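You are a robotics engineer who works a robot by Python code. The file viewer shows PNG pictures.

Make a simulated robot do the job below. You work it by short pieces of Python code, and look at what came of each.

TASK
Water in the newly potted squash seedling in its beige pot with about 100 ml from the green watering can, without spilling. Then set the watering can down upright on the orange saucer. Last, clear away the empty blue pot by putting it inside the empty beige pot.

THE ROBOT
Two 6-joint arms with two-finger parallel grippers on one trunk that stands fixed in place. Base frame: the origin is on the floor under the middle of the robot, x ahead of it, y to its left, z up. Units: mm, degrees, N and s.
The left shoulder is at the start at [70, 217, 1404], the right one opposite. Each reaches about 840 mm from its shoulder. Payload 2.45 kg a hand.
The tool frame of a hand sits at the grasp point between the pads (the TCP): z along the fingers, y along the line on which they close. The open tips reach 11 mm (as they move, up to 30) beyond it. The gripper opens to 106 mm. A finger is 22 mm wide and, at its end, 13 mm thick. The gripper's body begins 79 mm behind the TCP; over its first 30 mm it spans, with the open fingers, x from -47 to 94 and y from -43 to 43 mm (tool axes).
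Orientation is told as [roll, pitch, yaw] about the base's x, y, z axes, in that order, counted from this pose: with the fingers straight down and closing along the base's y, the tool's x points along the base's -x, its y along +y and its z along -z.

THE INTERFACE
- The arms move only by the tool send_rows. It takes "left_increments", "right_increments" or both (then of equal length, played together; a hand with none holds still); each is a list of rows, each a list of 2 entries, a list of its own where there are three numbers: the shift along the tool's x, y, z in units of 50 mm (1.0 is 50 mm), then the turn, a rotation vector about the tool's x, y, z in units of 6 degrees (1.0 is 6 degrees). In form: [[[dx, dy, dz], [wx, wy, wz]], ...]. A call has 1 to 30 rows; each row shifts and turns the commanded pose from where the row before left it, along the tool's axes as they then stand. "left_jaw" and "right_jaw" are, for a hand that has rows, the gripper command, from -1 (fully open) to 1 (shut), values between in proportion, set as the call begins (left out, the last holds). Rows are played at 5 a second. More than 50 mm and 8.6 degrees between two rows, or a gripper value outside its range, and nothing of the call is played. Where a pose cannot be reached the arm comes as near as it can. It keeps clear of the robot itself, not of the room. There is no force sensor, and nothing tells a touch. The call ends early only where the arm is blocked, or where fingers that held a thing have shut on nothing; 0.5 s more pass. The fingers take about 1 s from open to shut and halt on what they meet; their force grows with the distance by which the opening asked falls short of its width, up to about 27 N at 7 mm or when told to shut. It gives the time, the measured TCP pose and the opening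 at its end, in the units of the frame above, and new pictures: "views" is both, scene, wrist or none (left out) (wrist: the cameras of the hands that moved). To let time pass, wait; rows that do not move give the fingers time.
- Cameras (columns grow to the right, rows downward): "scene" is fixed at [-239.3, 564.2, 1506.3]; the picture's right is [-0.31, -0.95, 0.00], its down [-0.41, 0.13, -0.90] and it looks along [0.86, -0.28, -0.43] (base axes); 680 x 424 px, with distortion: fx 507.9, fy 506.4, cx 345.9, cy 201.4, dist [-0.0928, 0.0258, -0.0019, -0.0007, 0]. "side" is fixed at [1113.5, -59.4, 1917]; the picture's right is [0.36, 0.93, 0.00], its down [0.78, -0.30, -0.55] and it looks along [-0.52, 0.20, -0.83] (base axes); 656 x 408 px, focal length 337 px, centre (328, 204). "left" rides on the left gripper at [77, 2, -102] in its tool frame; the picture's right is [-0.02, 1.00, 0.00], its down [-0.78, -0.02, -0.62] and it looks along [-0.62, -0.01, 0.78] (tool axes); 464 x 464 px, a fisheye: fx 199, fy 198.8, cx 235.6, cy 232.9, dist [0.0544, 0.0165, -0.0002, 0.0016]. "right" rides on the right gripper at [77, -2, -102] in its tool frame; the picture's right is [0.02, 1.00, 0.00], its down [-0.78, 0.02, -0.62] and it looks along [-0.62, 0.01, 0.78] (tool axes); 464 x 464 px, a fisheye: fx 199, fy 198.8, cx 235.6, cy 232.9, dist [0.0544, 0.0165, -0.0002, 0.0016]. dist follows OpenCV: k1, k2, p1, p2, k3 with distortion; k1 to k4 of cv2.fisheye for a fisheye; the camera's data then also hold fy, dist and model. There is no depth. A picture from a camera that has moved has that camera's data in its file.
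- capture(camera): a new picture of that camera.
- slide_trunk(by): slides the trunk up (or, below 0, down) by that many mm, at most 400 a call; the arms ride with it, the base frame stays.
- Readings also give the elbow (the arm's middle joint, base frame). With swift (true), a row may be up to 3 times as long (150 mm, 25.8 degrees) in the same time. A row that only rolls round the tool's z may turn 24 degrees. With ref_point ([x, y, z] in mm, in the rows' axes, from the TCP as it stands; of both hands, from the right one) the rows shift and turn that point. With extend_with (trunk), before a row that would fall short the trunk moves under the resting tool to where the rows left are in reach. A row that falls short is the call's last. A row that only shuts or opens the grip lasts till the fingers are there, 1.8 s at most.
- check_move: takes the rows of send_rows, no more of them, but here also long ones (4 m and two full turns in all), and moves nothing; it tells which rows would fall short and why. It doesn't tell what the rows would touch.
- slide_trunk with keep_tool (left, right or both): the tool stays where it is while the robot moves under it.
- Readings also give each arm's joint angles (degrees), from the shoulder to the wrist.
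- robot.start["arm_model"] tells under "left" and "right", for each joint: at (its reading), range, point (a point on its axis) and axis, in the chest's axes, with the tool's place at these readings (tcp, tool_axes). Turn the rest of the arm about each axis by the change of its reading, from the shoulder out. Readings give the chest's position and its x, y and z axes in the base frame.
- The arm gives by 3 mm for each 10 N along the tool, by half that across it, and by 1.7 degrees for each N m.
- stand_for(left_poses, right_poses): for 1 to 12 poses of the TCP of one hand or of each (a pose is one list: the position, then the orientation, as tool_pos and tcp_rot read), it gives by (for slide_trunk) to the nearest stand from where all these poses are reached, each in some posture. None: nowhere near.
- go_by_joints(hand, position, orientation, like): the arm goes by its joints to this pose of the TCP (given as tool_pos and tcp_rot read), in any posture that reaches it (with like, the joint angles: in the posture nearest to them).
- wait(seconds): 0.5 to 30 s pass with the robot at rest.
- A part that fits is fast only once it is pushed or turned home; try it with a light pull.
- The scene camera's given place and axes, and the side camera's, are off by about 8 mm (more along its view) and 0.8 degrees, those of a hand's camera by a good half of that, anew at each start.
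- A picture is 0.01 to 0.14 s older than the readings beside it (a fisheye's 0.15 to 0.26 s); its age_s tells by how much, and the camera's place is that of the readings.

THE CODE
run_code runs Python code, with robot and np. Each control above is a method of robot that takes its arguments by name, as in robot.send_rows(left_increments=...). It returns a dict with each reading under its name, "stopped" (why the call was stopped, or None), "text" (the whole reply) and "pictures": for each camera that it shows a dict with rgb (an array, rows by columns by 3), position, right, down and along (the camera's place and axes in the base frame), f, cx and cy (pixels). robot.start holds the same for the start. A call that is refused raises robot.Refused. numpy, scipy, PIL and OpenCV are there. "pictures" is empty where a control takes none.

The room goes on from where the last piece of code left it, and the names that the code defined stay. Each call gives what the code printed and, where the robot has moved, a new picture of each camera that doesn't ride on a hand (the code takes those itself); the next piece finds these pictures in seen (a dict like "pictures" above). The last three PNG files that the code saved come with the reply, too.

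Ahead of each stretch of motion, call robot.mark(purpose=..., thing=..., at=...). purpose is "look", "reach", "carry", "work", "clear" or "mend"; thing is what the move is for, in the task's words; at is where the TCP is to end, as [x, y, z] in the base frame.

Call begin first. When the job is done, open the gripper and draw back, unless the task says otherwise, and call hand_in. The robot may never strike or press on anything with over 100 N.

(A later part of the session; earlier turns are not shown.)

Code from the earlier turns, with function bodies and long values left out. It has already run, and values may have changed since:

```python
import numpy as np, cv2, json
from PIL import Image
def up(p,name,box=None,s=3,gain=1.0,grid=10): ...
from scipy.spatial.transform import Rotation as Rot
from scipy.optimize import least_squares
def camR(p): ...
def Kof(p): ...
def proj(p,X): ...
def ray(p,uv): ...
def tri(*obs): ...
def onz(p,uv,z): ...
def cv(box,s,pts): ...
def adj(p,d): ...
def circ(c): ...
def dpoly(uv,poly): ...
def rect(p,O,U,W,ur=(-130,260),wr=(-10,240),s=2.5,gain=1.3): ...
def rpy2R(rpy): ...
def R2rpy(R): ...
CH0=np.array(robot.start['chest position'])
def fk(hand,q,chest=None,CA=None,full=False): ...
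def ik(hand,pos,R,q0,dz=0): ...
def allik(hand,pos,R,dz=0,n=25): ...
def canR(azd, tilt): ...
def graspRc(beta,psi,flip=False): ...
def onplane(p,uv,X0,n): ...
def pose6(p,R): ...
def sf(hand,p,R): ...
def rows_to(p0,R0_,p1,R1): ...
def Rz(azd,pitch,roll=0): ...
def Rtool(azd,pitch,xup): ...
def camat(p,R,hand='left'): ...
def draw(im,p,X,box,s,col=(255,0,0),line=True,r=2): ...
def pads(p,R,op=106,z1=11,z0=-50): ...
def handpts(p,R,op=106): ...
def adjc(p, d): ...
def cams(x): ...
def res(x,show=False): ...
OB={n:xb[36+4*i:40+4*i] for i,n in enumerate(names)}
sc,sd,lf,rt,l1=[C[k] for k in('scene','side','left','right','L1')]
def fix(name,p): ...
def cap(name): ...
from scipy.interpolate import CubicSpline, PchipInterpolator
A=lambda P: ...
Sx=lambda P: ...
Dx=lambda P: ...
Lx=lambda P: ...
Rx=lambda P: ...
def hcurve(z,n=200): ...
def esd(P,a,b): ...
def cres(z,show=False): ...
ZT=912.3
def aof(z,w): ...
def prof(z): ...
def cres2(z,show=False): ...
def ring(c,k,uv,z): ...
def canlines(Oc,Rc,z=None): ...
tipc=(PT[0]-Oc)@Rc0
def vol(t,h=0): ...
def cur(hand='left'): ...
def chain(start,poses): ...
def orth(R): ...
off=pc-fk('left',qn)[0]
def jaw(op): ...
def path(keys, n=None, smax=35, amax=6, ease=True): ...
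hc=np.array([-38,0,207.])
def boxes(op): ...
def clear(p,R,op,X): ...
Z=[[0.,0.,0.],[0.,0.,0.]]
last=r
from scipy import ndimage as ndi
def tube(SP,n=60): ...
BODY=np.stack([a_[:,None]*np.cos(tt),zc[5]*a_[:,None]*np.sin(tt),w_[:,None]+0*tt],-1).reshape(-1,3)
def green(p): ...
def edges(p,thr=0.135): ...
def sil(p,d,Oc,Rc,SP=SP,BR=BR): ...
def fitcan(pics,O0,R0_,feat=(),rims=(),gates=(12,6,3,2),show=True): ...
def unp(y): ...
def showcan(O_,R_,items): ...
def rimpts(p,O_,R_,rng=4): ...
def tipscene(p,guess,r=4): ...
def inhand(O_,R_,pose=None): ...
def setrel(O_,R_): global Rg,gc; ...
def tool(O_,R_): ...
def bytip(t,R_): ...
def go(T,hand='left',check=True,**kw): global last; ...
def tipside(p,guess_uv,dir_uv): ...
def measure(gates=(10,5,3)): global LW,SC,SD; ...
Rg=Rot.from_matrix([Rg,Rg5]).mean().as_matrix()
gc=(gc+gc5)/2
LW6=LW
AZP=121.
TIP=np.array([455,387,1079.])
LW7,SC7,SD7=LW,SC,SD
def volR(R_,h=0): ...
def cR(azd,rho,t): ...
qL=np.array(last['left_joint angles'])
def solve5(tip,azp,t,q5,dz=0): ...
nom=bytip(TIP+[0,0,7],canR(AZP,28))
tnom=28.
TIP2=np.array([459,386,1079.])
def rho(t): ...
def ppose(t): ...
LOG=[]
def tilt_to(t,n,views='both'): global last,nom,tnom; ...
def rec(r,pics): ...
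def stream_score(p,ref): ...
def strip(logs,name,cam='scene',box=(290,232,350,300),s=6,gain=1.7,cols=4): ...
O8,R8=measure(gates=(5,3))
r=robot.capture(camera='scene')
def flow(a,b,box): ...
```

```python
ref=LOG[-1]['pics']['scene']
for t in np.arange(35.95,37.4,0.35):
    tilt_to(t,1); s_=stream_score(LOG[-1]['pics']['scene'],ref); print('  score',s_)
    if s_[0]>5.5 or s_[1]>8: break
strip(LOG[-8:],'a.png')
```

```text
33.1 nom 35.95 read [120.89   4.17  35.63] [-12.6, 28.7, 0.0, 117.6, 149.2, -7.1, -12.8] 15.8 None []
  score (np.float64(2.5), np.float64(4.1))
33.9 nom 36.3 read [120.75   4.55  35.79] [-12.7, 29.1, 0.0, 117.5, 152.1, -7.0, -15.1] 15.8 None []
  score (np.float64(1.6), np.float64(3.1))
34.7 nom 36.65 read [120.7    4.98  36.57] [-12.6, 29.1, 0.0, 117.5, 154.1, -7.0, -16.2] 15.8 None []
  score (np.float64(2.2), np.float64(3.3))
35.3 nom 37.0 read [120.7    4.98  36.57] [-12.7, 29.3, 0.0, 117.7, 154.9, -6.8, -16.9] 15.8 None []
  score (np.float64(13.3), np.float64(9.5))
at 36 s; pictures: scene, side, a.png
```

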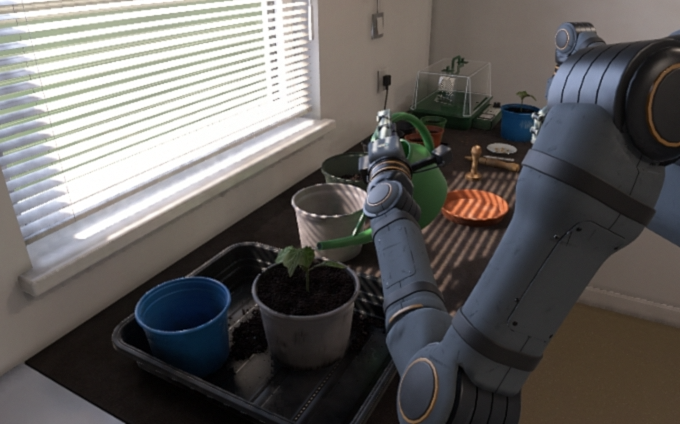

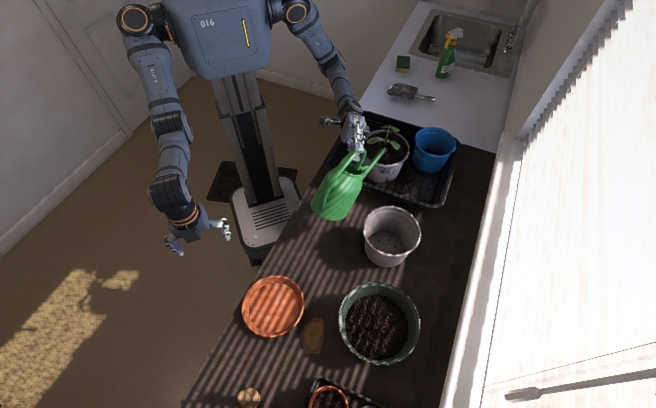

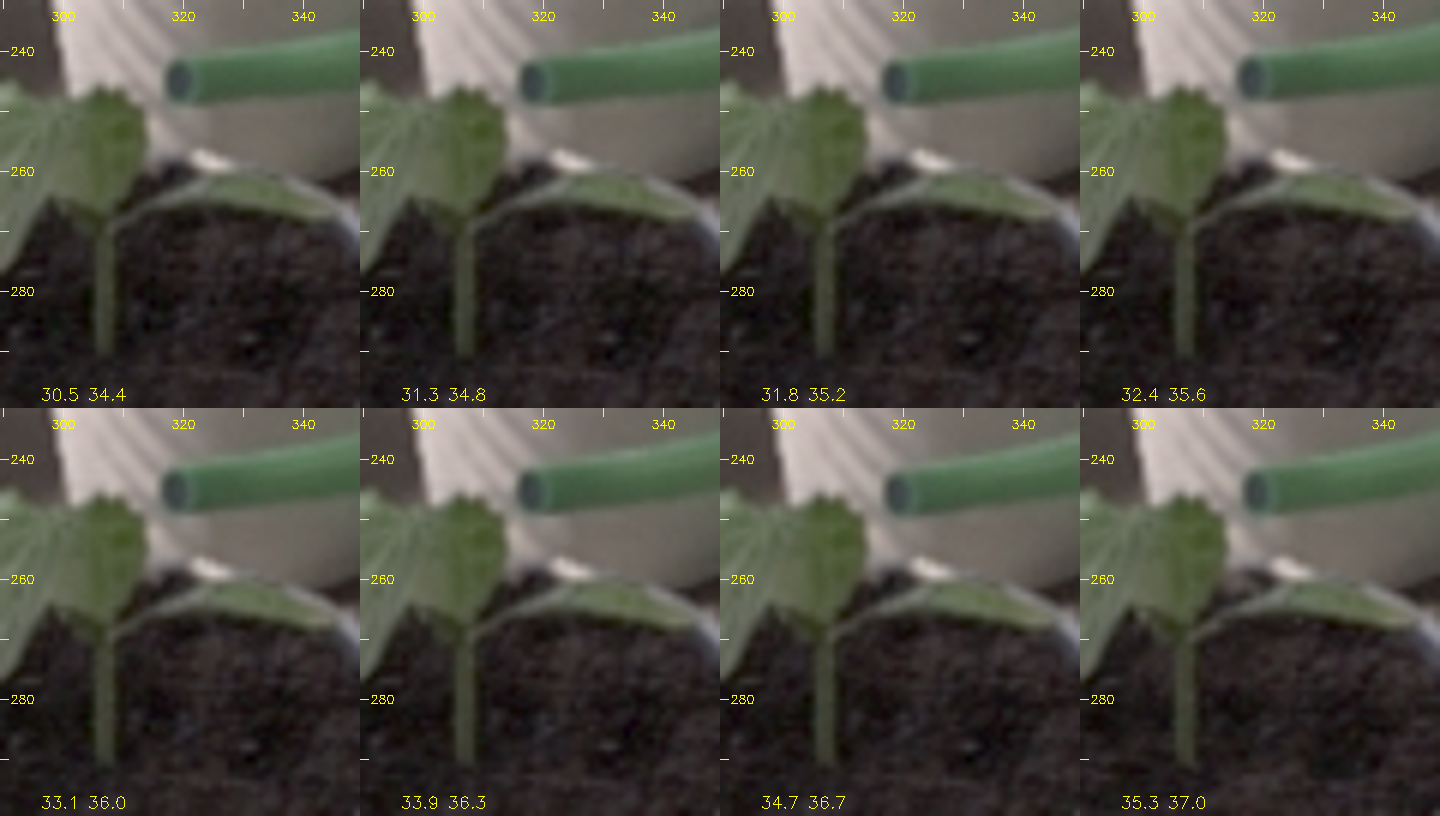

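```python
Sa=fix('scene',seen['scene']); Sb=cap('scene'); Db=cap('side')
REF=np.mean([L['pics']['scene']['rgb'].astype(float) for L in LOG[-6:-1]],0)
def dimg(p,box=(280,232,350,310),s=6,k=6):
    a=p['rgb'].astype(float); kk=np.median(REF[190:235,300:345])/np.median(a[190:235,300:345])
    return up(np.clip(128+k*(a*kk-REF),0,255).astype(np.uint8),'tmp.jpg',box,s)
Image.fromarray(np.vstack([np.hstack([dimg(p) for p in(LOG[-1]['pics']['scene'],Sa,Sb)]),np.hstack([up(p,'tmp.jpg',(280,232,350,310),6,1.9) for p in(LOG[-1]['pics']['scene'],Sa,Sb)])])).save('a.png')
```

```text
at 38 s; pictures: a.png
```

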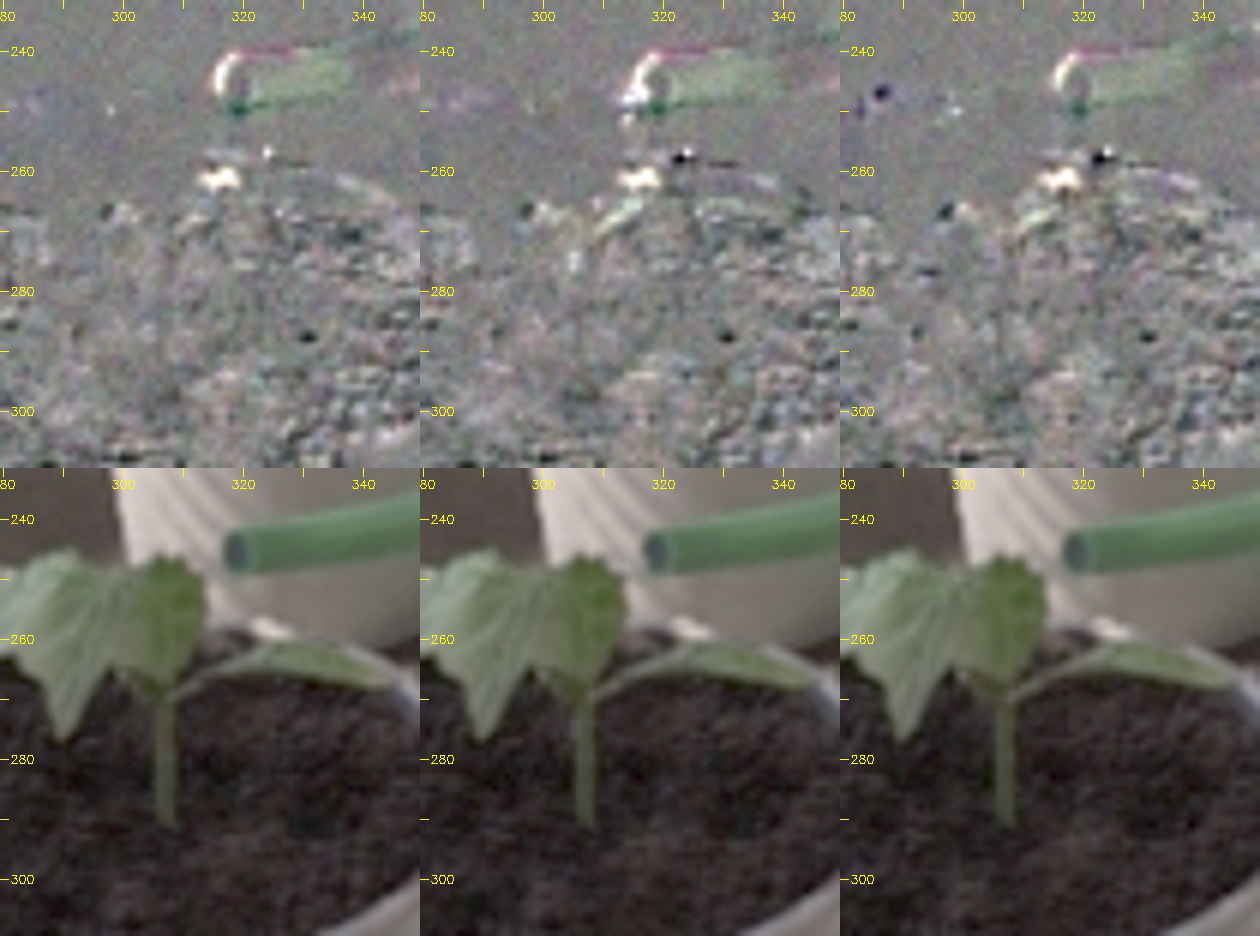

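```python
Sc=cap('scene')
REF=np.mean([L['pics']['scene']['rgb'].astype(float) for L in LOG[5:10]],0)
fr=[L['pics']['scene'] for L in LOG[8:]]+[Sa,Sb,Sc]
print([(L['t'],round(L['nom'],2)) for L in LOG[8:]])
ims=[dimg(p,(294,238,326,286),9,9) for p in fr]+[0*dimg(Sa,(294,238,326,286),9,9)]
Image.fromarray(np.vstack([np.hstack(ims[:5]),np.hstack(ims[5:10])])).save('a.png')
ims=[up(p,'tmp.jpg',(294,238,326,286),9,1.8) for p in fr]; ims+=[ims[0]*0]
Image.fromarray(np.vstack([np.hstack(ims[:5]),np.hstack(ims[5:10])])).save('b.png')
Image.fromarray(np.hstack([up(p,'tmp.jpg',(360,125,410,175),9,1.8) for p in (SD,fix('side',seen['side']),Db)])).save('c.png')
```

```text
[(31.8, np.float64(35.2)), (32.4, np.float64(35.6)), (33.1, np.float64(35.95)), (33.9, np.float64(36.3)), (34.7, np.float64(36.65)), (35.3, np.float64(37.0))]
at 41 s; pictures: a.png, b.png, c.png
```

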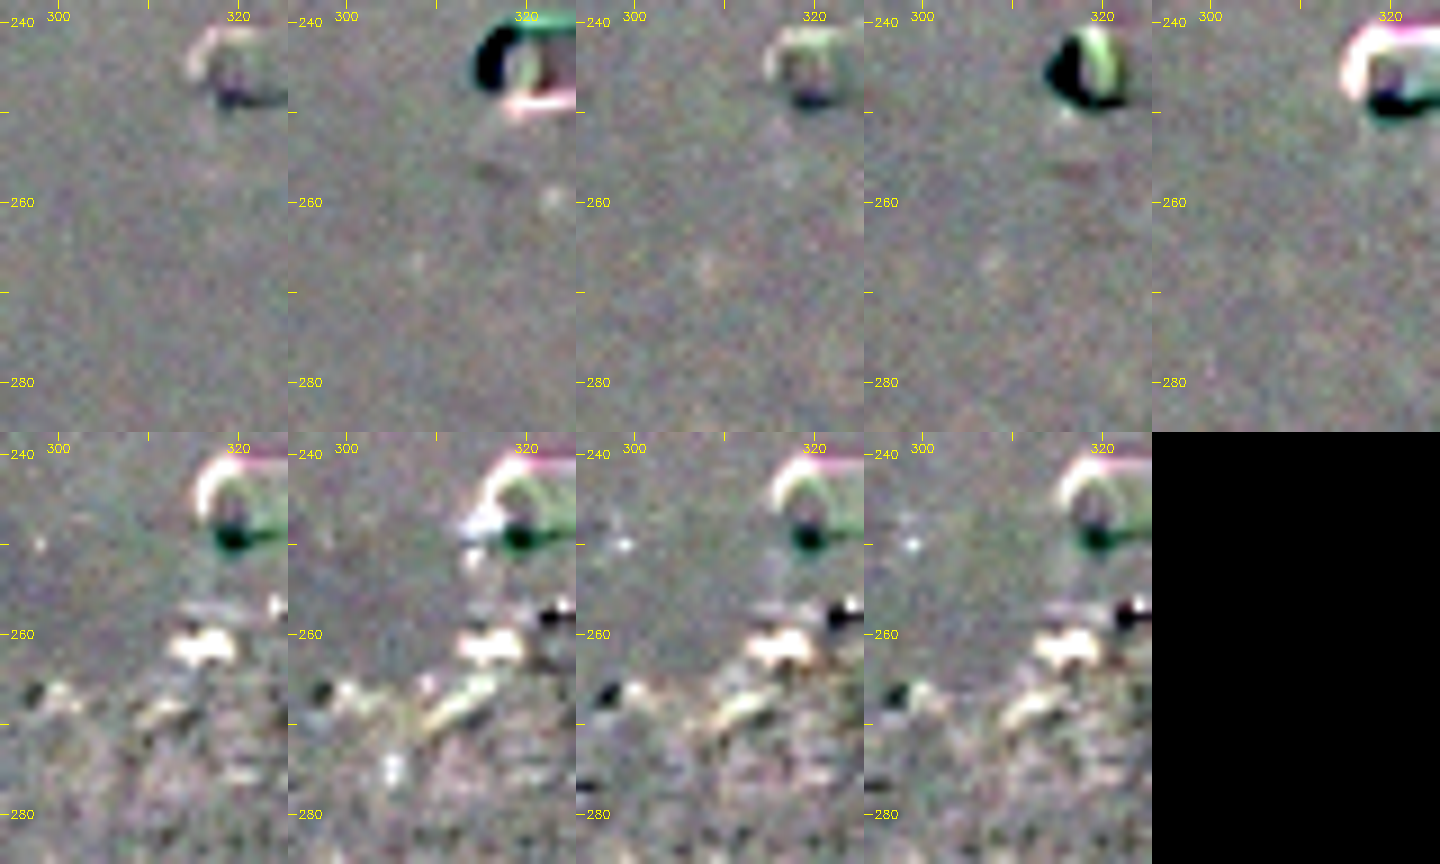

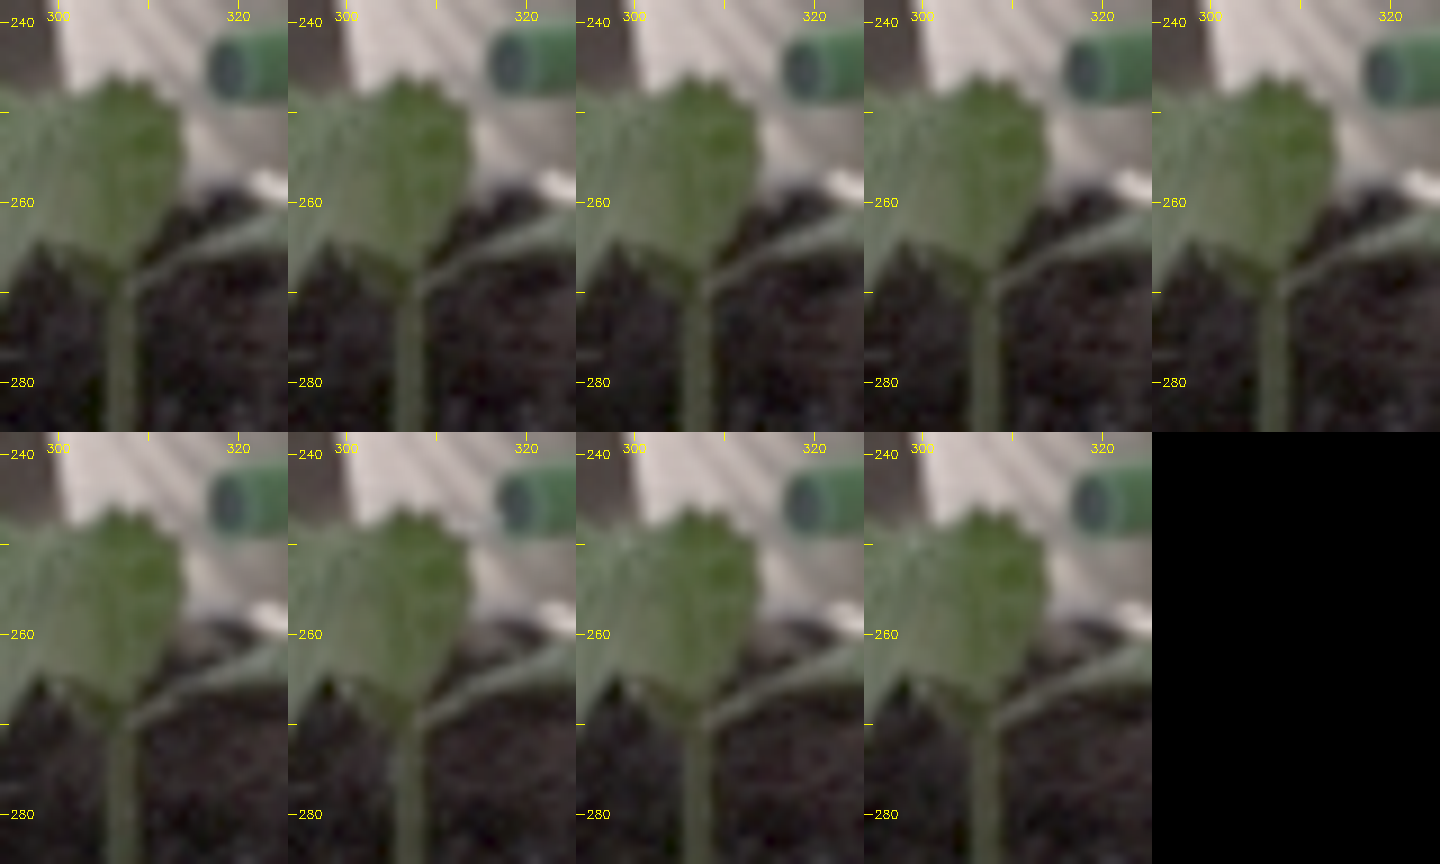

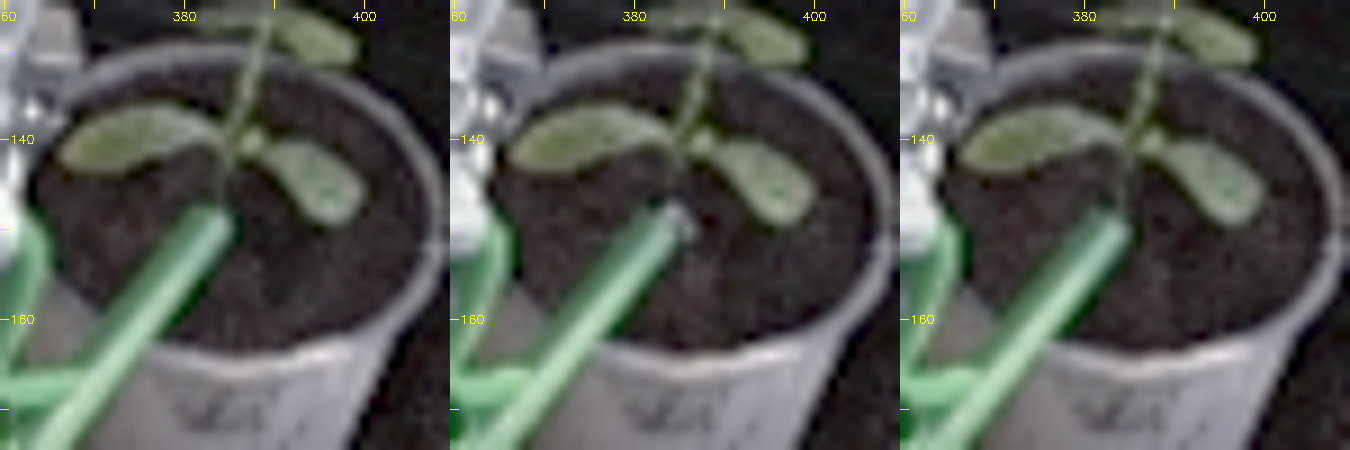

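```python
n0=len(LOG)
for t in (37.9,38.8): tilt_to(t,6)
for i in range(3):
    r=robot.wait(seconds=0.8); last=r; rec(r,{'scene':robot.capture(camera='scene')['pictures']['scene']})
fr=[L['pics']['scene'] for L in LOG[n0:]]
REF=(Sb['rgb'].astype(float)+Sc['rgb'])/2
Image.fromarray(np.vstack([np.hstack([dimg(p,(285,238,326,290),7,6) for p in fr]),np.hstack([up(p,'tmp.jpg',(285,238,326,290),7,1.8) for p in fr])])).save('a.png')
```

```text
46.3 nom 37.9 read [121.     6.94  37.62] [-12.3, 30.8, 0.0, 117.9, 160.1, -5.1, -18.6] 15.8 None []
48.1 nom 38.8 read [120.68   9.05  38.45] [-11.5, 31.9, 0.0, 117.5, 158.9, -4.0, -14.2] 15.8 None []
49.1 nom 38.8 read [120.68   9.05  38.45] [-11.5, 31.9, 0.0, 117.5, 158.9, -3.9, -14.2] 15.8 None []
50.2 nom 38.8 read [120.68   9.05  38.45] [-11.5, 31.9, 0.0, 117.5, 158.9, -3.9, -14.2] 15.8 None []
51.2 nom 38.8 read [120.68   9.05  38.45] [-11.5, 31.9, 0.0, 117.5, 158.9, -3.9, -14.2] 15.8 None []
at 51 s; pictures: scene, side, a.png
```

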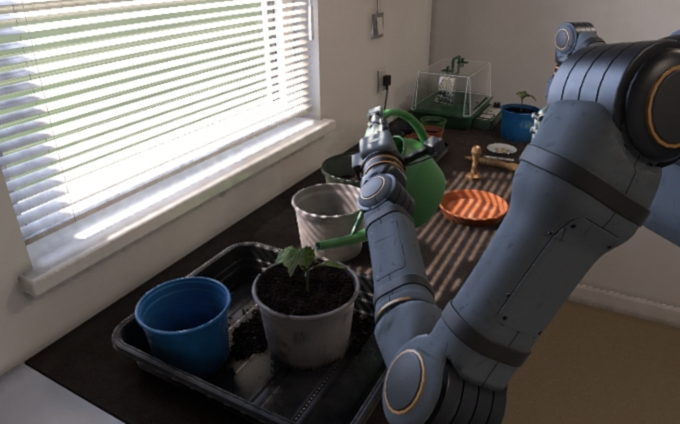

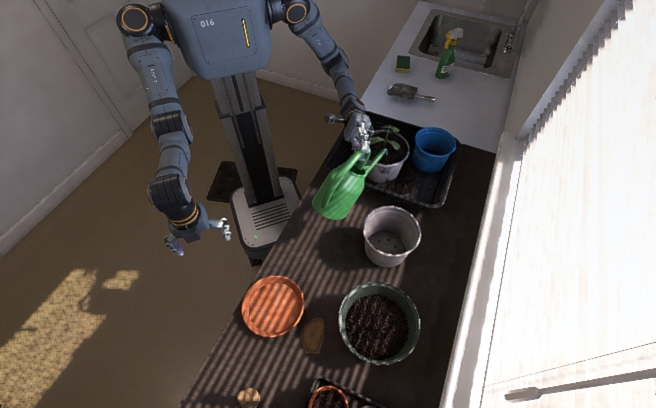

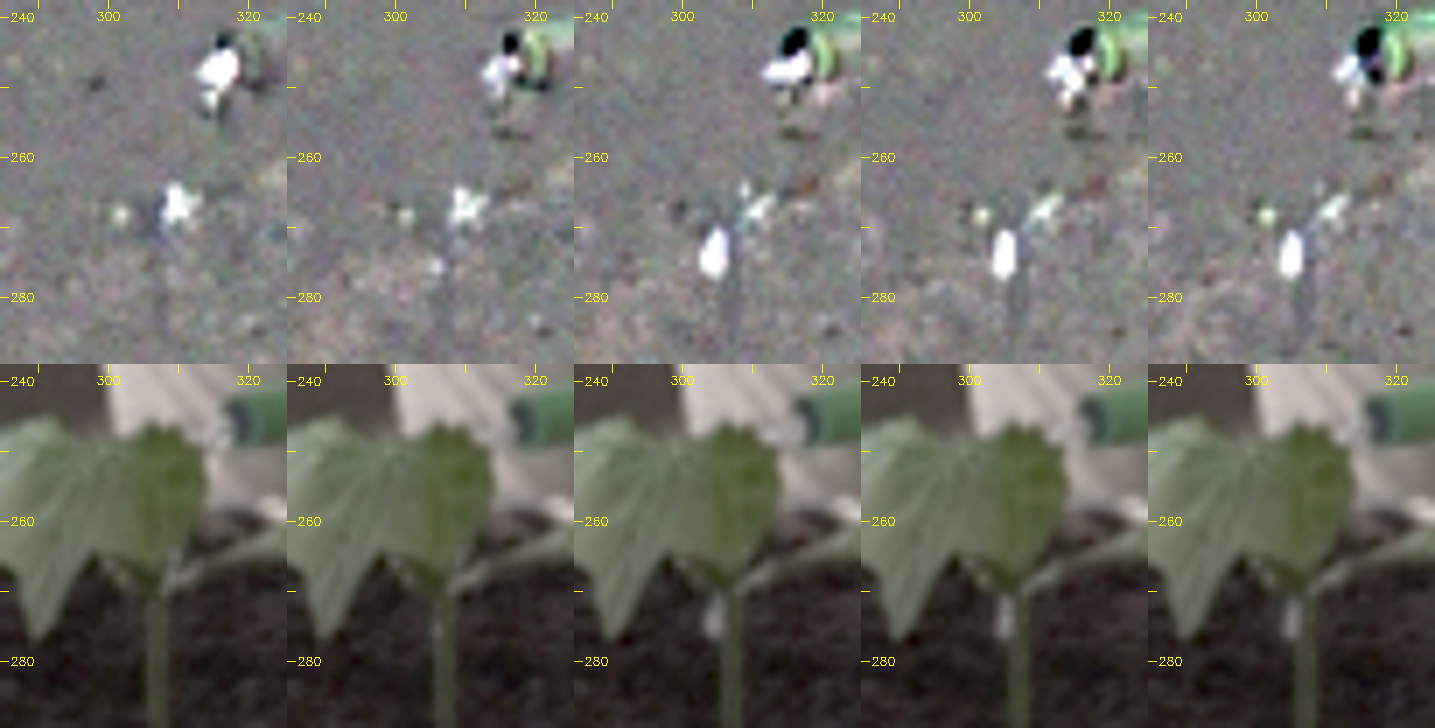

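```python
def sc2(p):
    a=p['rgb'].astype(float); kk=np.median(REF[190:235,300:345])/np.median(a[190:235,300:345]); d=(a*kk-REF)[...,2]
    return round(float(d[271:278,302:308].sum()/7),1), round(float(d[263:270,308:313].sum()/7),1), round(float(d[246:251,311:316].sum()/5),1)
print([sc2(L['pics']['scene']) for L in LOG[n0:]],sc2(Sa))
n1=len(LOG)
for i in range(8):
    r=robot.wait(seconds=0.8); last=r; rec(r,{'scene':robot.capture(camera='scene')['pictures']['scene']}); s_=sc2(LOG[-1]['pics']['scene']); print('  ',s_)
    if s_[0]<8 and s_[2]<15: break
fr=[L['pics']['scene'] for L in LOG[n1:]][-5:]
Image.fromarray(np.vstack([np.hstack([dimg(p,(285,238,326,290),7,6) for p in fr]),np.hstack([up(p,'tmp.jpg',(285,238,326,290),7,1.8) for p in fr])])).save('a.png')
```

```text
[(-1.2, 60.9, 54.9), (10.2, 47.2, 42.9), (102.8, 27.9, 54.5), (93.6, 22.5, 73.5), (86.2, 23.5, 57.1)] (15.1, -1.1, 32.1)
55.0 nom 38.8 read [120.69   9.08  38.59] [-11.5, 31.9, 0.0, 117.5, 158.9, -4.0, -14.2] 15.8 None []
   (-2.2, 24.9, 41.9)
56.1 nom 38.8 read [120.69   9.08  38.59] [-11.5, 31.9, 0.0, 117.5, 158.9, -4.0, -14.2] 15.8 None []
   (0.2, 73.5, 53.9)
57.1 nom 38.8 read [120.69   9.08  38.59] [-11.5, 31.9, 0.0, 117.5, 158.9, -4.0, -14.2] 15.8 None []
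   (5.5, 71.8, 47.3)
58.2 nom 38.8 read [120.69   9.08  38.59] [-11.5, 31.9, 0.0, 117.5, 158.9, -4.0, -14.2] 15.8 None []
   (-2.4, 44.4, 34.3)
59.2 nom 38.8 read [120.69   9.08  38.59] [-11.5, 31.9, 0.0, 117.5, 158.9, -4.0, -14.2] 15.8 None []
   (-4.5, 17.8, -5.3)
at 59 s; pictures: scene, side, a.png
```

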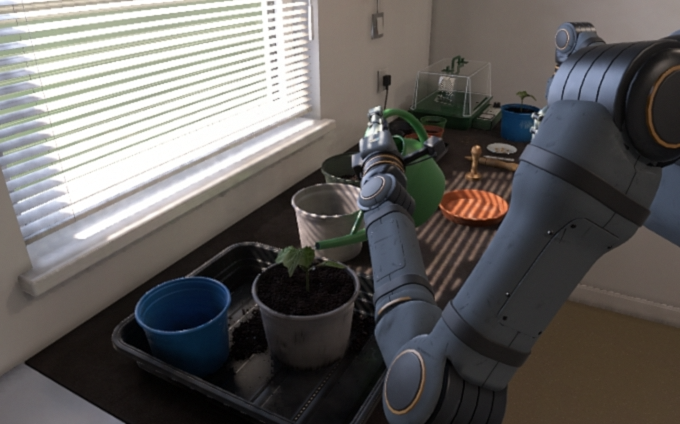

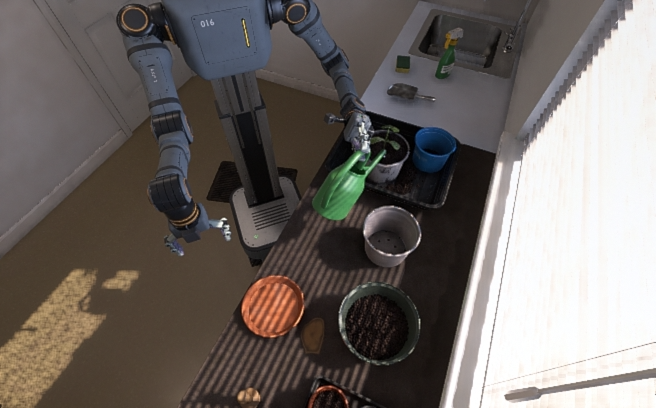

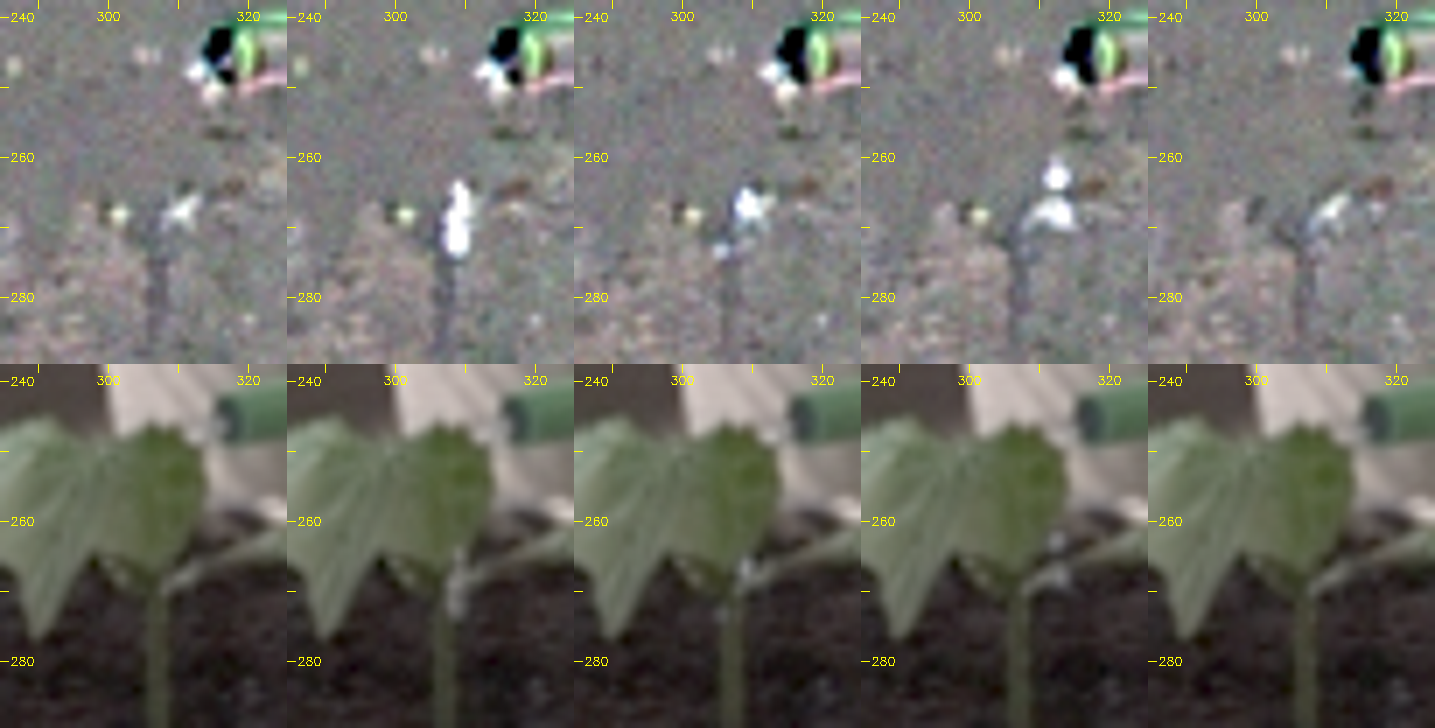

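```python
LWe,SCe,SDe=cap('left'),cap('scene'),cap('side')
La=LOG[12]['pics']['left']; Lb=LOG[13]['pics']['left']
print('slip',flow(La,LWe,(325,185,385,290)),flow(La,LWe,(355,305,440,350)),flow(La,LWe,(250,105,310,175)))
wb=onz(sc,[(100,309),(180,262),(300,172)],ZT); print(wb.round(0))
wd=wb[2]-wb[0]; wn=np.array([-wd[1],wd[0],0]); wn/=np.linalg.norm(wn)
gray=lambda p:cv2.cvtColor(p['rgb'],cv2.COLOR_RGB2GRAY)
mask=np.zeros((464,464),np.uint8); mask[40:130,185:285]=255; mask[25:105,305:420]=255; mask[120:175,90:215]=255
f0=cv2.goodFeaturesToTrack(gray(La),120,0.02,5,mask=mask); d0=ray(La,f0[:,0]); o=La['position']
tw=((wb[0]-wn*60-o)@wn)/(d0@wn); tc=(ZT+60-o[2])/d0[:,2]; tw[tw<0]=1e9; tc[tc<0]=1e9; X=o+d0*np.minimum(np.minimum(tw,tc),1400)[:,None]
Ra=LOG[12]['R']; ta=LOG[12]['p']+Ra@(tipc-gc)
def rel(Lp,Sp,R1):
    def camx(x):
        dR=Rot.from_rotvec(np.radians(x[3:])).as_matrix(); q_=adj(La,np.r_[0,0,0,x[3:]]); q_['position']=ta+x[:3]+dR@(o-ta); return q_,dR
    x=np.r_[0,0,0,np.degrees(Rot.from_matrix(R1@Ra.T).as_rotvec())]
    g0=proj(camx(x)[0],X).astype(np.float32)[:,None]
    f1,st,_=cv2.calcOpticalFlowPyrLK(gray(La),gray(Lp),f0,g0.copy(),winSize=(13,13),maxLevel=1,flags=cv2.OPTFLOW_USE_INITIAL_FLOW); ok=st[:,0]>0
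    dt=flow(LOG[12]['pics']['scene'],Sp,(316,237,330,254))[0]
    s=least_squares(lambda x:np.r_[(proj(camx(x)[0],X[ok])-f1[ok,0]).ravel()/.3,(proj(sc,ta+x[:3])[0]-proj(sc,ta)[0]-dt)/.1,x[:3]/1.],x,loss='soft_l1')
    return Rot.from_matrix(camx(s.x)[1]@Ra).as_euler('ZXY',degrees=True).round(2),s.x[:3].round(1),np.median(np.abs(s.fun))*.3
print(Rot.from_matrix(Ra).as_euler('ZXY',degrees=True).round(2))
for i in(9,10,11,13,14,15): print(round(LOG[i]['nom'],2),rel(LOG[i]['pics']['left'],LOG[i]['pics']['scene'],LOG[i]['R']))
print('end',rel(LWe,SCe,LOG[-1]['R']))
for h in(0,3,6,9): print(h,[round(vol(t,h)[0]) for t in(36.2,38.3,38.5)])
up(SCe,'a.png',(220,200,440,400),s=4.5,gain=1.8)
```

```text
slip (array([-0.69,  0.2 ], dtype=float32), 0.953) (array([-1.92, -1.03], dtype=float32), 0.977) (array([ 0.66, -0.47], dtype=float32), 0.996)
[[ 631.  781.  912.]
 [ 762.  628.  912.]
 [1191.  260.  912.]]
[120.7    4.98  36.57]
35.6 (array([120.74,   4.07,  35.16]), array([2.7, 1.2, 1. ]), np.float64(0.5593534976885053))
35.95 (array([120.75,   4.44,  35.74]), array([-0. ,  1.1,  1.4]), np.float64(0.31914904428106183))
36.3 (array([120.76,   4.45,  35.86]), array([-0.5,  2.5,  1.7]), np.float64(0.23341854176717902))
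37.0 (array([120.65,   5.03,  36.61]), array([0.5, 1. , 0.3]), np.float64(0.2595390017714294))
37.9 (array([120.91,   7.08,  37.59]), array([-0.9,  1.2,  1.2]), np.float64(0.2929906982071486))
38.8 (array([120.59,   9.1 ,  38.63]), array([ 3.1,  1.6, -3. ]), np.float64(0.7050935900339256))
end (array([120.56,   9.19,  38.61]), array([2.1, 3.6, 0.1]), np.float64(0.6229117173563737))
0 [301, 209, 201]
3 [335, 237, 229]
6 [371, 267, 258]
9 [409, 299, 290]
at 63 s; pictures: a.png
```

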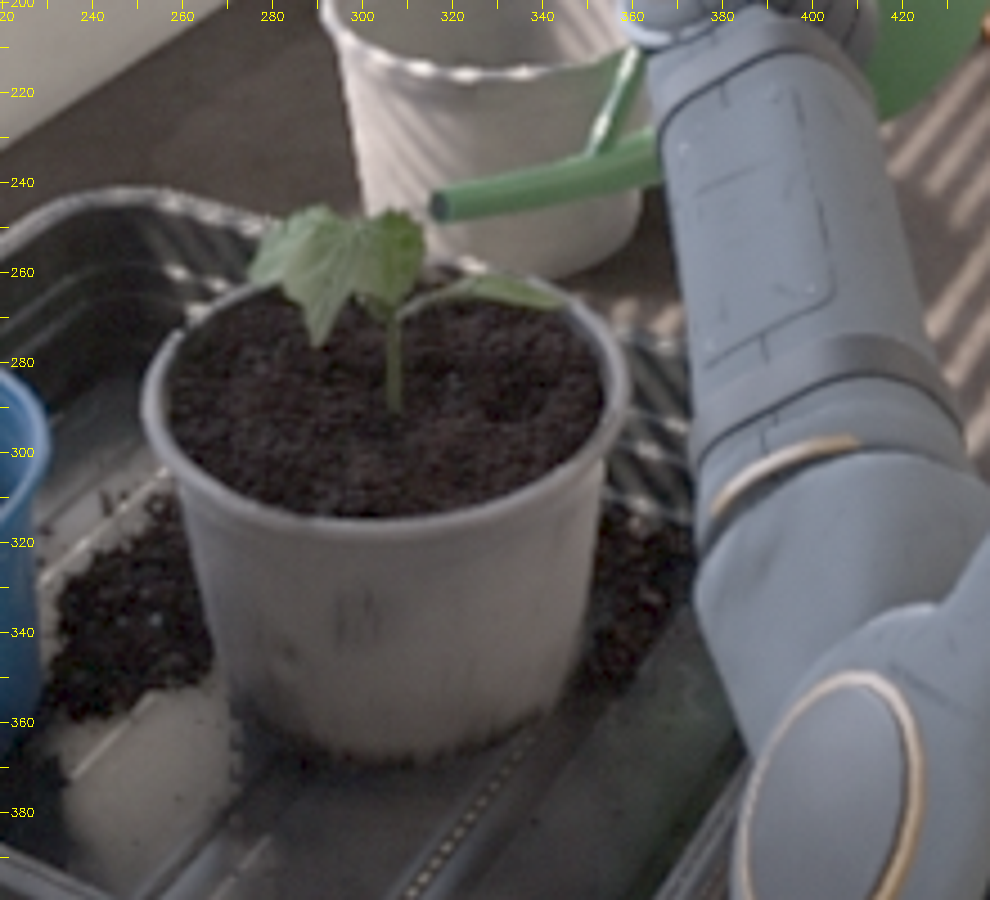

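```python
box=(290,160,464,410)
def hp(p): 
    a=p['rgb'].astype(np.float32); return a
A_,B_=hp(La),hp(LWe)
ov=np.stack([A_[...,1],B_[...,1],B_[...,1]],-1).astype(np.uint8)
Image.fromarray(np.hstack([up(x_,'tmp.jpg',box,3.4,1.4) for x_ in(La,LWe,ov)])).save('a.png')
# same in-hand model, each picture: residual of the bright rim line and fitted in-hand rotation
def inh(Lp,pose,R_):
    cam=dict(La); cam['rgb']=Lp['rgb']; O_=LOG[12]['p']-Ra@gc
    rp=rimpts(cam,O_,Ra); O2,R2=fitcan([cam],O_,Ra,rims=[(cam,rp)],gates=(5,3,2),show=False)
    return Rot.from_matrix(R2).as_euler('ZXY',degrees=True).round(2),(O2+R2@hc).round(1),len(rp)
for nm,Lp in [('L7',LW7)]+[(round(LOG[i]['nom'],2),LOG[i]['pics']['left']) for i in(9,11,12,13,14,15)]+[('end',LWe)]: print(nm,inh(Lp,None,None))
```

```text
L7 (array([120.21,   6.36,  35.85]), array([ 572. ,  227.5, 1244.1]), 25)
35.6 (array([120.17,   6.5 ,  35.76]), array([ 572.6,  227.2, 1244.1]), 23)
36.3 (array([120.17,   6.45,  35.75]), array([ 572.6,  227.2, 1244. ]), 23)
36.65 (array([120.11,   6.29,  35.84]), array([ 572.5,  227.3, 1244. ]), 24)
37.0 (array([120.12,   6.31,  35.82]), array([ 572.4,  227.3, 1244. ]), 24)
37.9 (array([120.05,   6.22,  35.81]), array([ 572.4,  227.3, 1243.9]), 24)
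38.8 (array([120.  ,   6.08,  35.75]), array([ 572.2,  227.2, 1244. ]), 23)
end (array([119.72,   5.07,  36.01]), array([ 572.1,  227.5, 1243.8]), 25)
at 63 s; pictures: a.png
```

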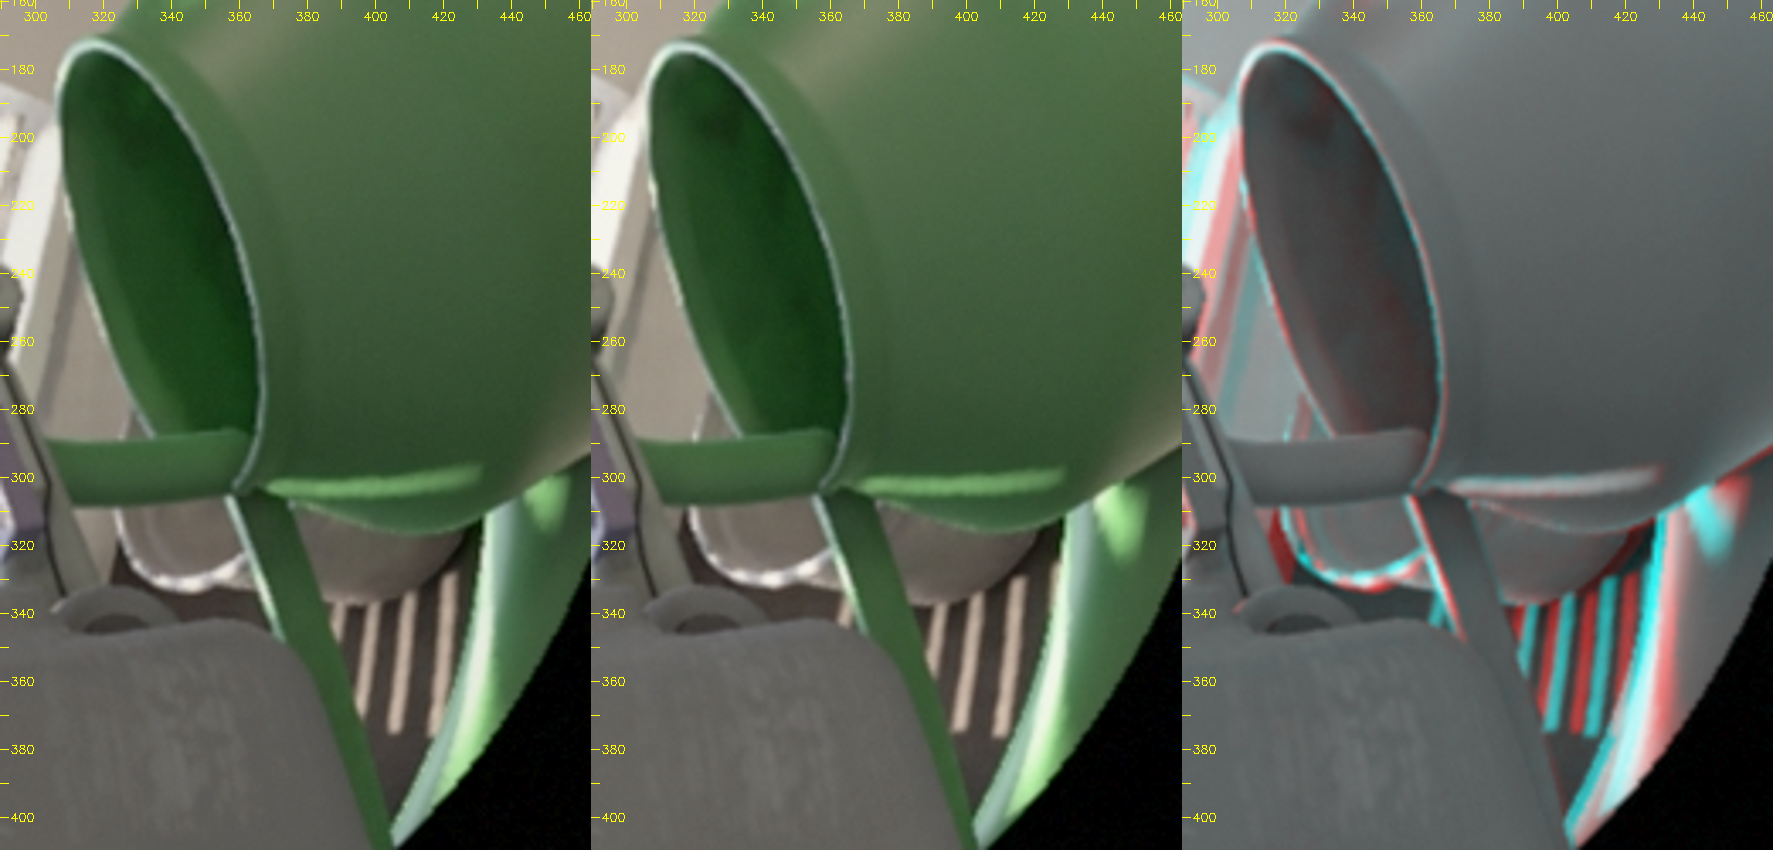

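```python
SAU=np.array([779.6,-103.2]); AZS=91.
Rup=cR(AZS,0.5,0)
k1=[ppose(u) for u in(38.0,36.6,34.8,32.5,30,27)]
keys=[k1[-1],bytip([485,368,1168],cR(114,0,12)),tool(np.array([650,110,1085.]),cR(101,0.5,0)),tool(np.array([735,0,1135.]),cR(92,0.5,0)),tool(np.r_[SAU,1150.],Rup)]
def path2(keys,n,v0=0.8):
    P=np.array([k[0] for k in keys],float); Rs=Rot.from_matrix([k[1] for k in keys])
    d=np.maximum(np.linalg.norm(np.diff(P,axis=0),axis=1)/30,np.degrees((Rs[:-1].inv()*Rs[1:]).magnitude())/4); s=np.r_[0,np.cumsum(d)]
    t=np.linspace(0,1,n+1)[1:]; t=v0*(t**3-2*t*t+t)+(3*t*t-2*t**3)+0.15*(t**3-t*t); t=np.clip(t,0,1)*s[-1]
    f=PchipInterpolator(s,P); rv=PchipInterpolator(s,(Rs[0].inv()*Rs).as_rotvec())
    return [(f(u),(Rs[0]*Rot.from_rotvec(rv(u))).as_matrix()) for u in t]
T=k1+path2(keys,24)
qq=np.array(last['left_joint angles']); ok=True
for a,b in T[::2]+[T[-1]]:
    qq,e=ik('left',a-off,b,qq); R_=b@Rg.T; O_=a-R_@gc; B=BODY@R_.T+O_; m=np.hypot(*(B[:,:2]-OB['beige'][:2]).T)<100
    print(a.round(0),qq.round(0),round(e),'low',B[:,2].min().round(0),'tip',(O_+R_@tipc).round(0),B[m,2].min().round(0) if m.any() else '')
    ok&=e<1 and (not m.any() or B[m,2].min()>1055)
RRp=Rz(35,60); TR=path([cur('right'),(np.array([565,-295,1270.]),RRp)],n=16)
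rr=[Z]*6+chain(cur('right'),TR)+[Z]*8; rl=chain(nom,T)
ck=robot.check_move(left_increments=rl,right_increments=rr)['text']; print(ck,ok,max(np.linalg.norm(r_[0]) for r_ in rl)*50,max(np.linalg.norm(r_[1]) for r_ in rl)*6)
if ok and 'every row' in ck:
    robot.mark(purpose='carry',thing='green watering can',at=[float(v) for v in tool(np.r_[SAU,917.],Rup)[0]])
    r=robot.send_rows(left_increments=rl,right_increments=rr); last=r; nom=T[-1]; print(r['text'])
```

```text
[ 563.  242. 1243.] [-12.  31.   0. 118. 163.  -5. -20.] 0 low 1019.0 tip [ 459.  386. 1079.] 
[ 558.  228. 1234.] [-13.  28.   0. 118. 145.  -7. -10.] 0 low 1007.0 tip [ 459.  386. 1079.] 
[ 555.  213. 1221.] [-13.  25.   0. 118. 123. -10.   3.] 0 low 992.0 tip [ 457.  386. 1082.] 
[ 556.  200. 1216.] [-13.  24.   0. 119.  88. -12.  34.] 0 low 987.0 tip [ 455.  386. 1097.] 
[ 561.  183. 1223.] [-10.  22.   0. 121.  66. -19.  53.] 0 low 995.0 tip [ 462.  381. 1125.] 
[ 570.  161. 1234.] [ -5.  18.   0. 122.  56. -31.  58.] 0 low 1010.0 tip [ 479.  372. 1158.] 
[ 589.  136. 1251.] [  4.  13.   0. 120.  52. -45.  56.] 0 low 1033.0 tip [ 511.  359. 1198.] 
[ 625.  107. 1275.] [ 17.   7.   0. 113.  49. -59.  52.] 0 low 1065.0 tip [ 569.  341. 1247.] 
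[ 660.   74. 1298.] [ 28.   1.   0. 103.  48. -65.  47.] 0 low 1090.0 tip [ 624.  313. 1278.] 
[ 691.   35. 1319.] [ 37.  -5.   0.  92.  47. -66.  43.] 0 low 1112.0 tip [ 674.  276. 1299.] 
[ 719.   -5. 1336.] [ 45.  -9.   0.  80.  46. -65.  40.] 0 low 1129.0 tip [ 714.  236. 1316.] 
[ 741.  -44. 1346.] [ 51. -13.   0.  70.  44. -61.  37.] 0 low 1138.0 tip [ 740.  198. 1325.] 
[ 757.  -78. 1352.] [ 57. -15.   0.  61.  43. -57.  36.] 0 low 1145.0 tip [ 757.  163. 1332.] 
[ 768. -106. 1356.] [ 61. -17.   0.  52.  43. -53.  34.] 0 low 1148.0 tip [ 769.  135. 1335.] 
[ 774. -124. 1357.] [ 65. -19.   0.  46.  44. -49.  33.] 0 low 1149.0 tip [ 776.  117. 1336.] 
[ 776. -129. 1357.] [ 66. -19.   0.  44.  44. -48.  32.] 0 low 1150.0 tip [ 777.  112. 1337.] 
right hand would fall short: row 8, 9, 10, 11, 12, 13, 14, 15, 16, 17, 18, 19, 21 (row 8: joint 5 at its end (1 is at the shoulder); short by 4.0 mm and 1.0 degrees; another posture of the arm reaches the last pose; with extend_with the robot looks for a place from which the rows are in reach) True 27.4867180248801 4.336917735475618
at 65 s; pictures: scene, side
```

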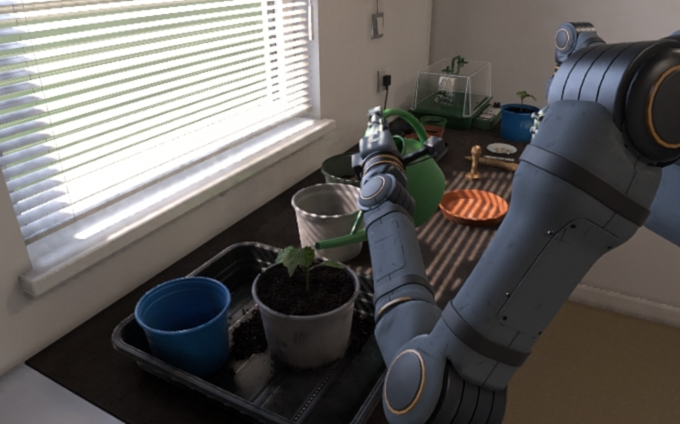

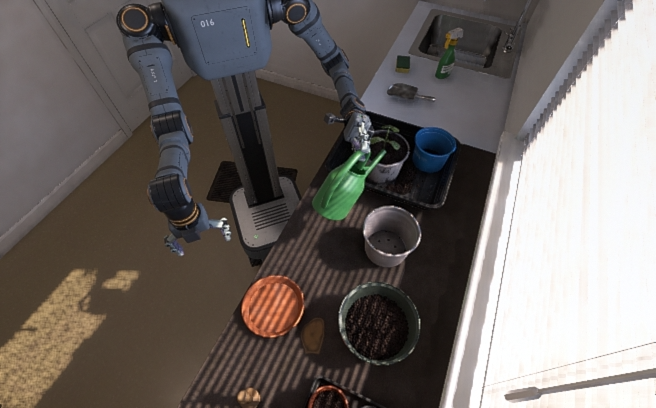

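```python
for pos,azr,pit in (([580,-300,1275],30,42),([570,-300,1260],28,35),([560,-320,1250],25,25)):
    TR=path([cur('right'),(np.array(pos,float),Rz(azr,pit))],n=16); rr=[Z]*6+chain(cur('right'),TR)+[Z]*8
    ck=robot.check_move(left_increments=rl,right_increments=rr)['text']; print(pos,ck[:120],max(np.linalg.norm(r_[1]) for r_ in rr)*6)
    if 'every row' in ck:
        robot.mark(purpose='carry',thing='green watering can',at=[float(v) for v in tool(np.r_[SAU,917.],Rup)[0]])
        r=robot.send_rows(left_increments=rl,right_increments=rr); last=r; nom=T[-1]; print(r['text']); break
O9,R9=measure(); RW=cap('right'); print(inhand(O9,R9)[4:12])
showcan(O9,R9,[('a',LW,(130,90,464,360),3),('b',SD,(190,190,370,340),6),('c',RW,(0,0,464,464),2)])
```

```text
[580, -300, 1275] right hand would fall short: row 10 (row 10: joint 5 at its end (1 is at the shoulder); short by 12.0 mm and 3.0 degrees 4.632248486681352
[570, -300, 1260] every row is in reach 5.05198753073737
clock: 76.1
left_tool_pos: [775.8, -129.2, 1356.4]
left_tcp_rot: [-78.7, -8.1, 36.6]
left_opening: 15.8
left_joint angles: [64.6, -19.0, 0.0, 45.6, 44.1, -48.9, 32.5]
left_elbow: [337.5, 121.8, 1312.1]
right_tool_pos: [566.2, -300.0, 1258.4]
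right_tcp_rot: [0.5, -55.2, 27.5]
right_opening: 105.9
right_joint angles: [7.0, 70.2, 0.0, 117.5, 76.9, -50.0, -1.5]
right_elbow: [114.0, -496.6, 1306.8]
left joints allow a turn about the tool's z of: [200.0, -140.0]
right joints allow a turn about the tool's z of: [170.0, -170.0]
trunk travel left (down, up): [-877.0, 63.0]
chest position: [6.2, -2.9, 1403.8]
chest axes: [[1.0, 0.0, -0.0043], [0.0, 1.0, 0.0021], [0.0043, -0.0021, 1.0]]
rigid [ 778.7 -102.9 1149.2] [90.89 -0.11  0.75] [ 777.9  112.2 1336.1]
38 [402.6  49.6] [nan nan]
can [ 771.4 -103.5 1147. ] az,tilt,roll [89.23 -0.18  2.83] tip [ 783.5  111.2 1334. ] n [403, 570, 948] rms [0.9, 0.79, 0.94]
[[-13.1   3.9  -7.6]
 [ -9.3   1.8  -2.8]
 [ -5.4   0.4   2.2]
 [ -1.4  -0.4   7.2]
 [  2.7  -0.5  12.2]
 [  6.7  -0.1  17.3]
 [ 10.7   1.   22.2]
 [ 14.7   2.6  27.1]]
at 79 s; pictures: scene, side, a.png, b.png, c.png
```

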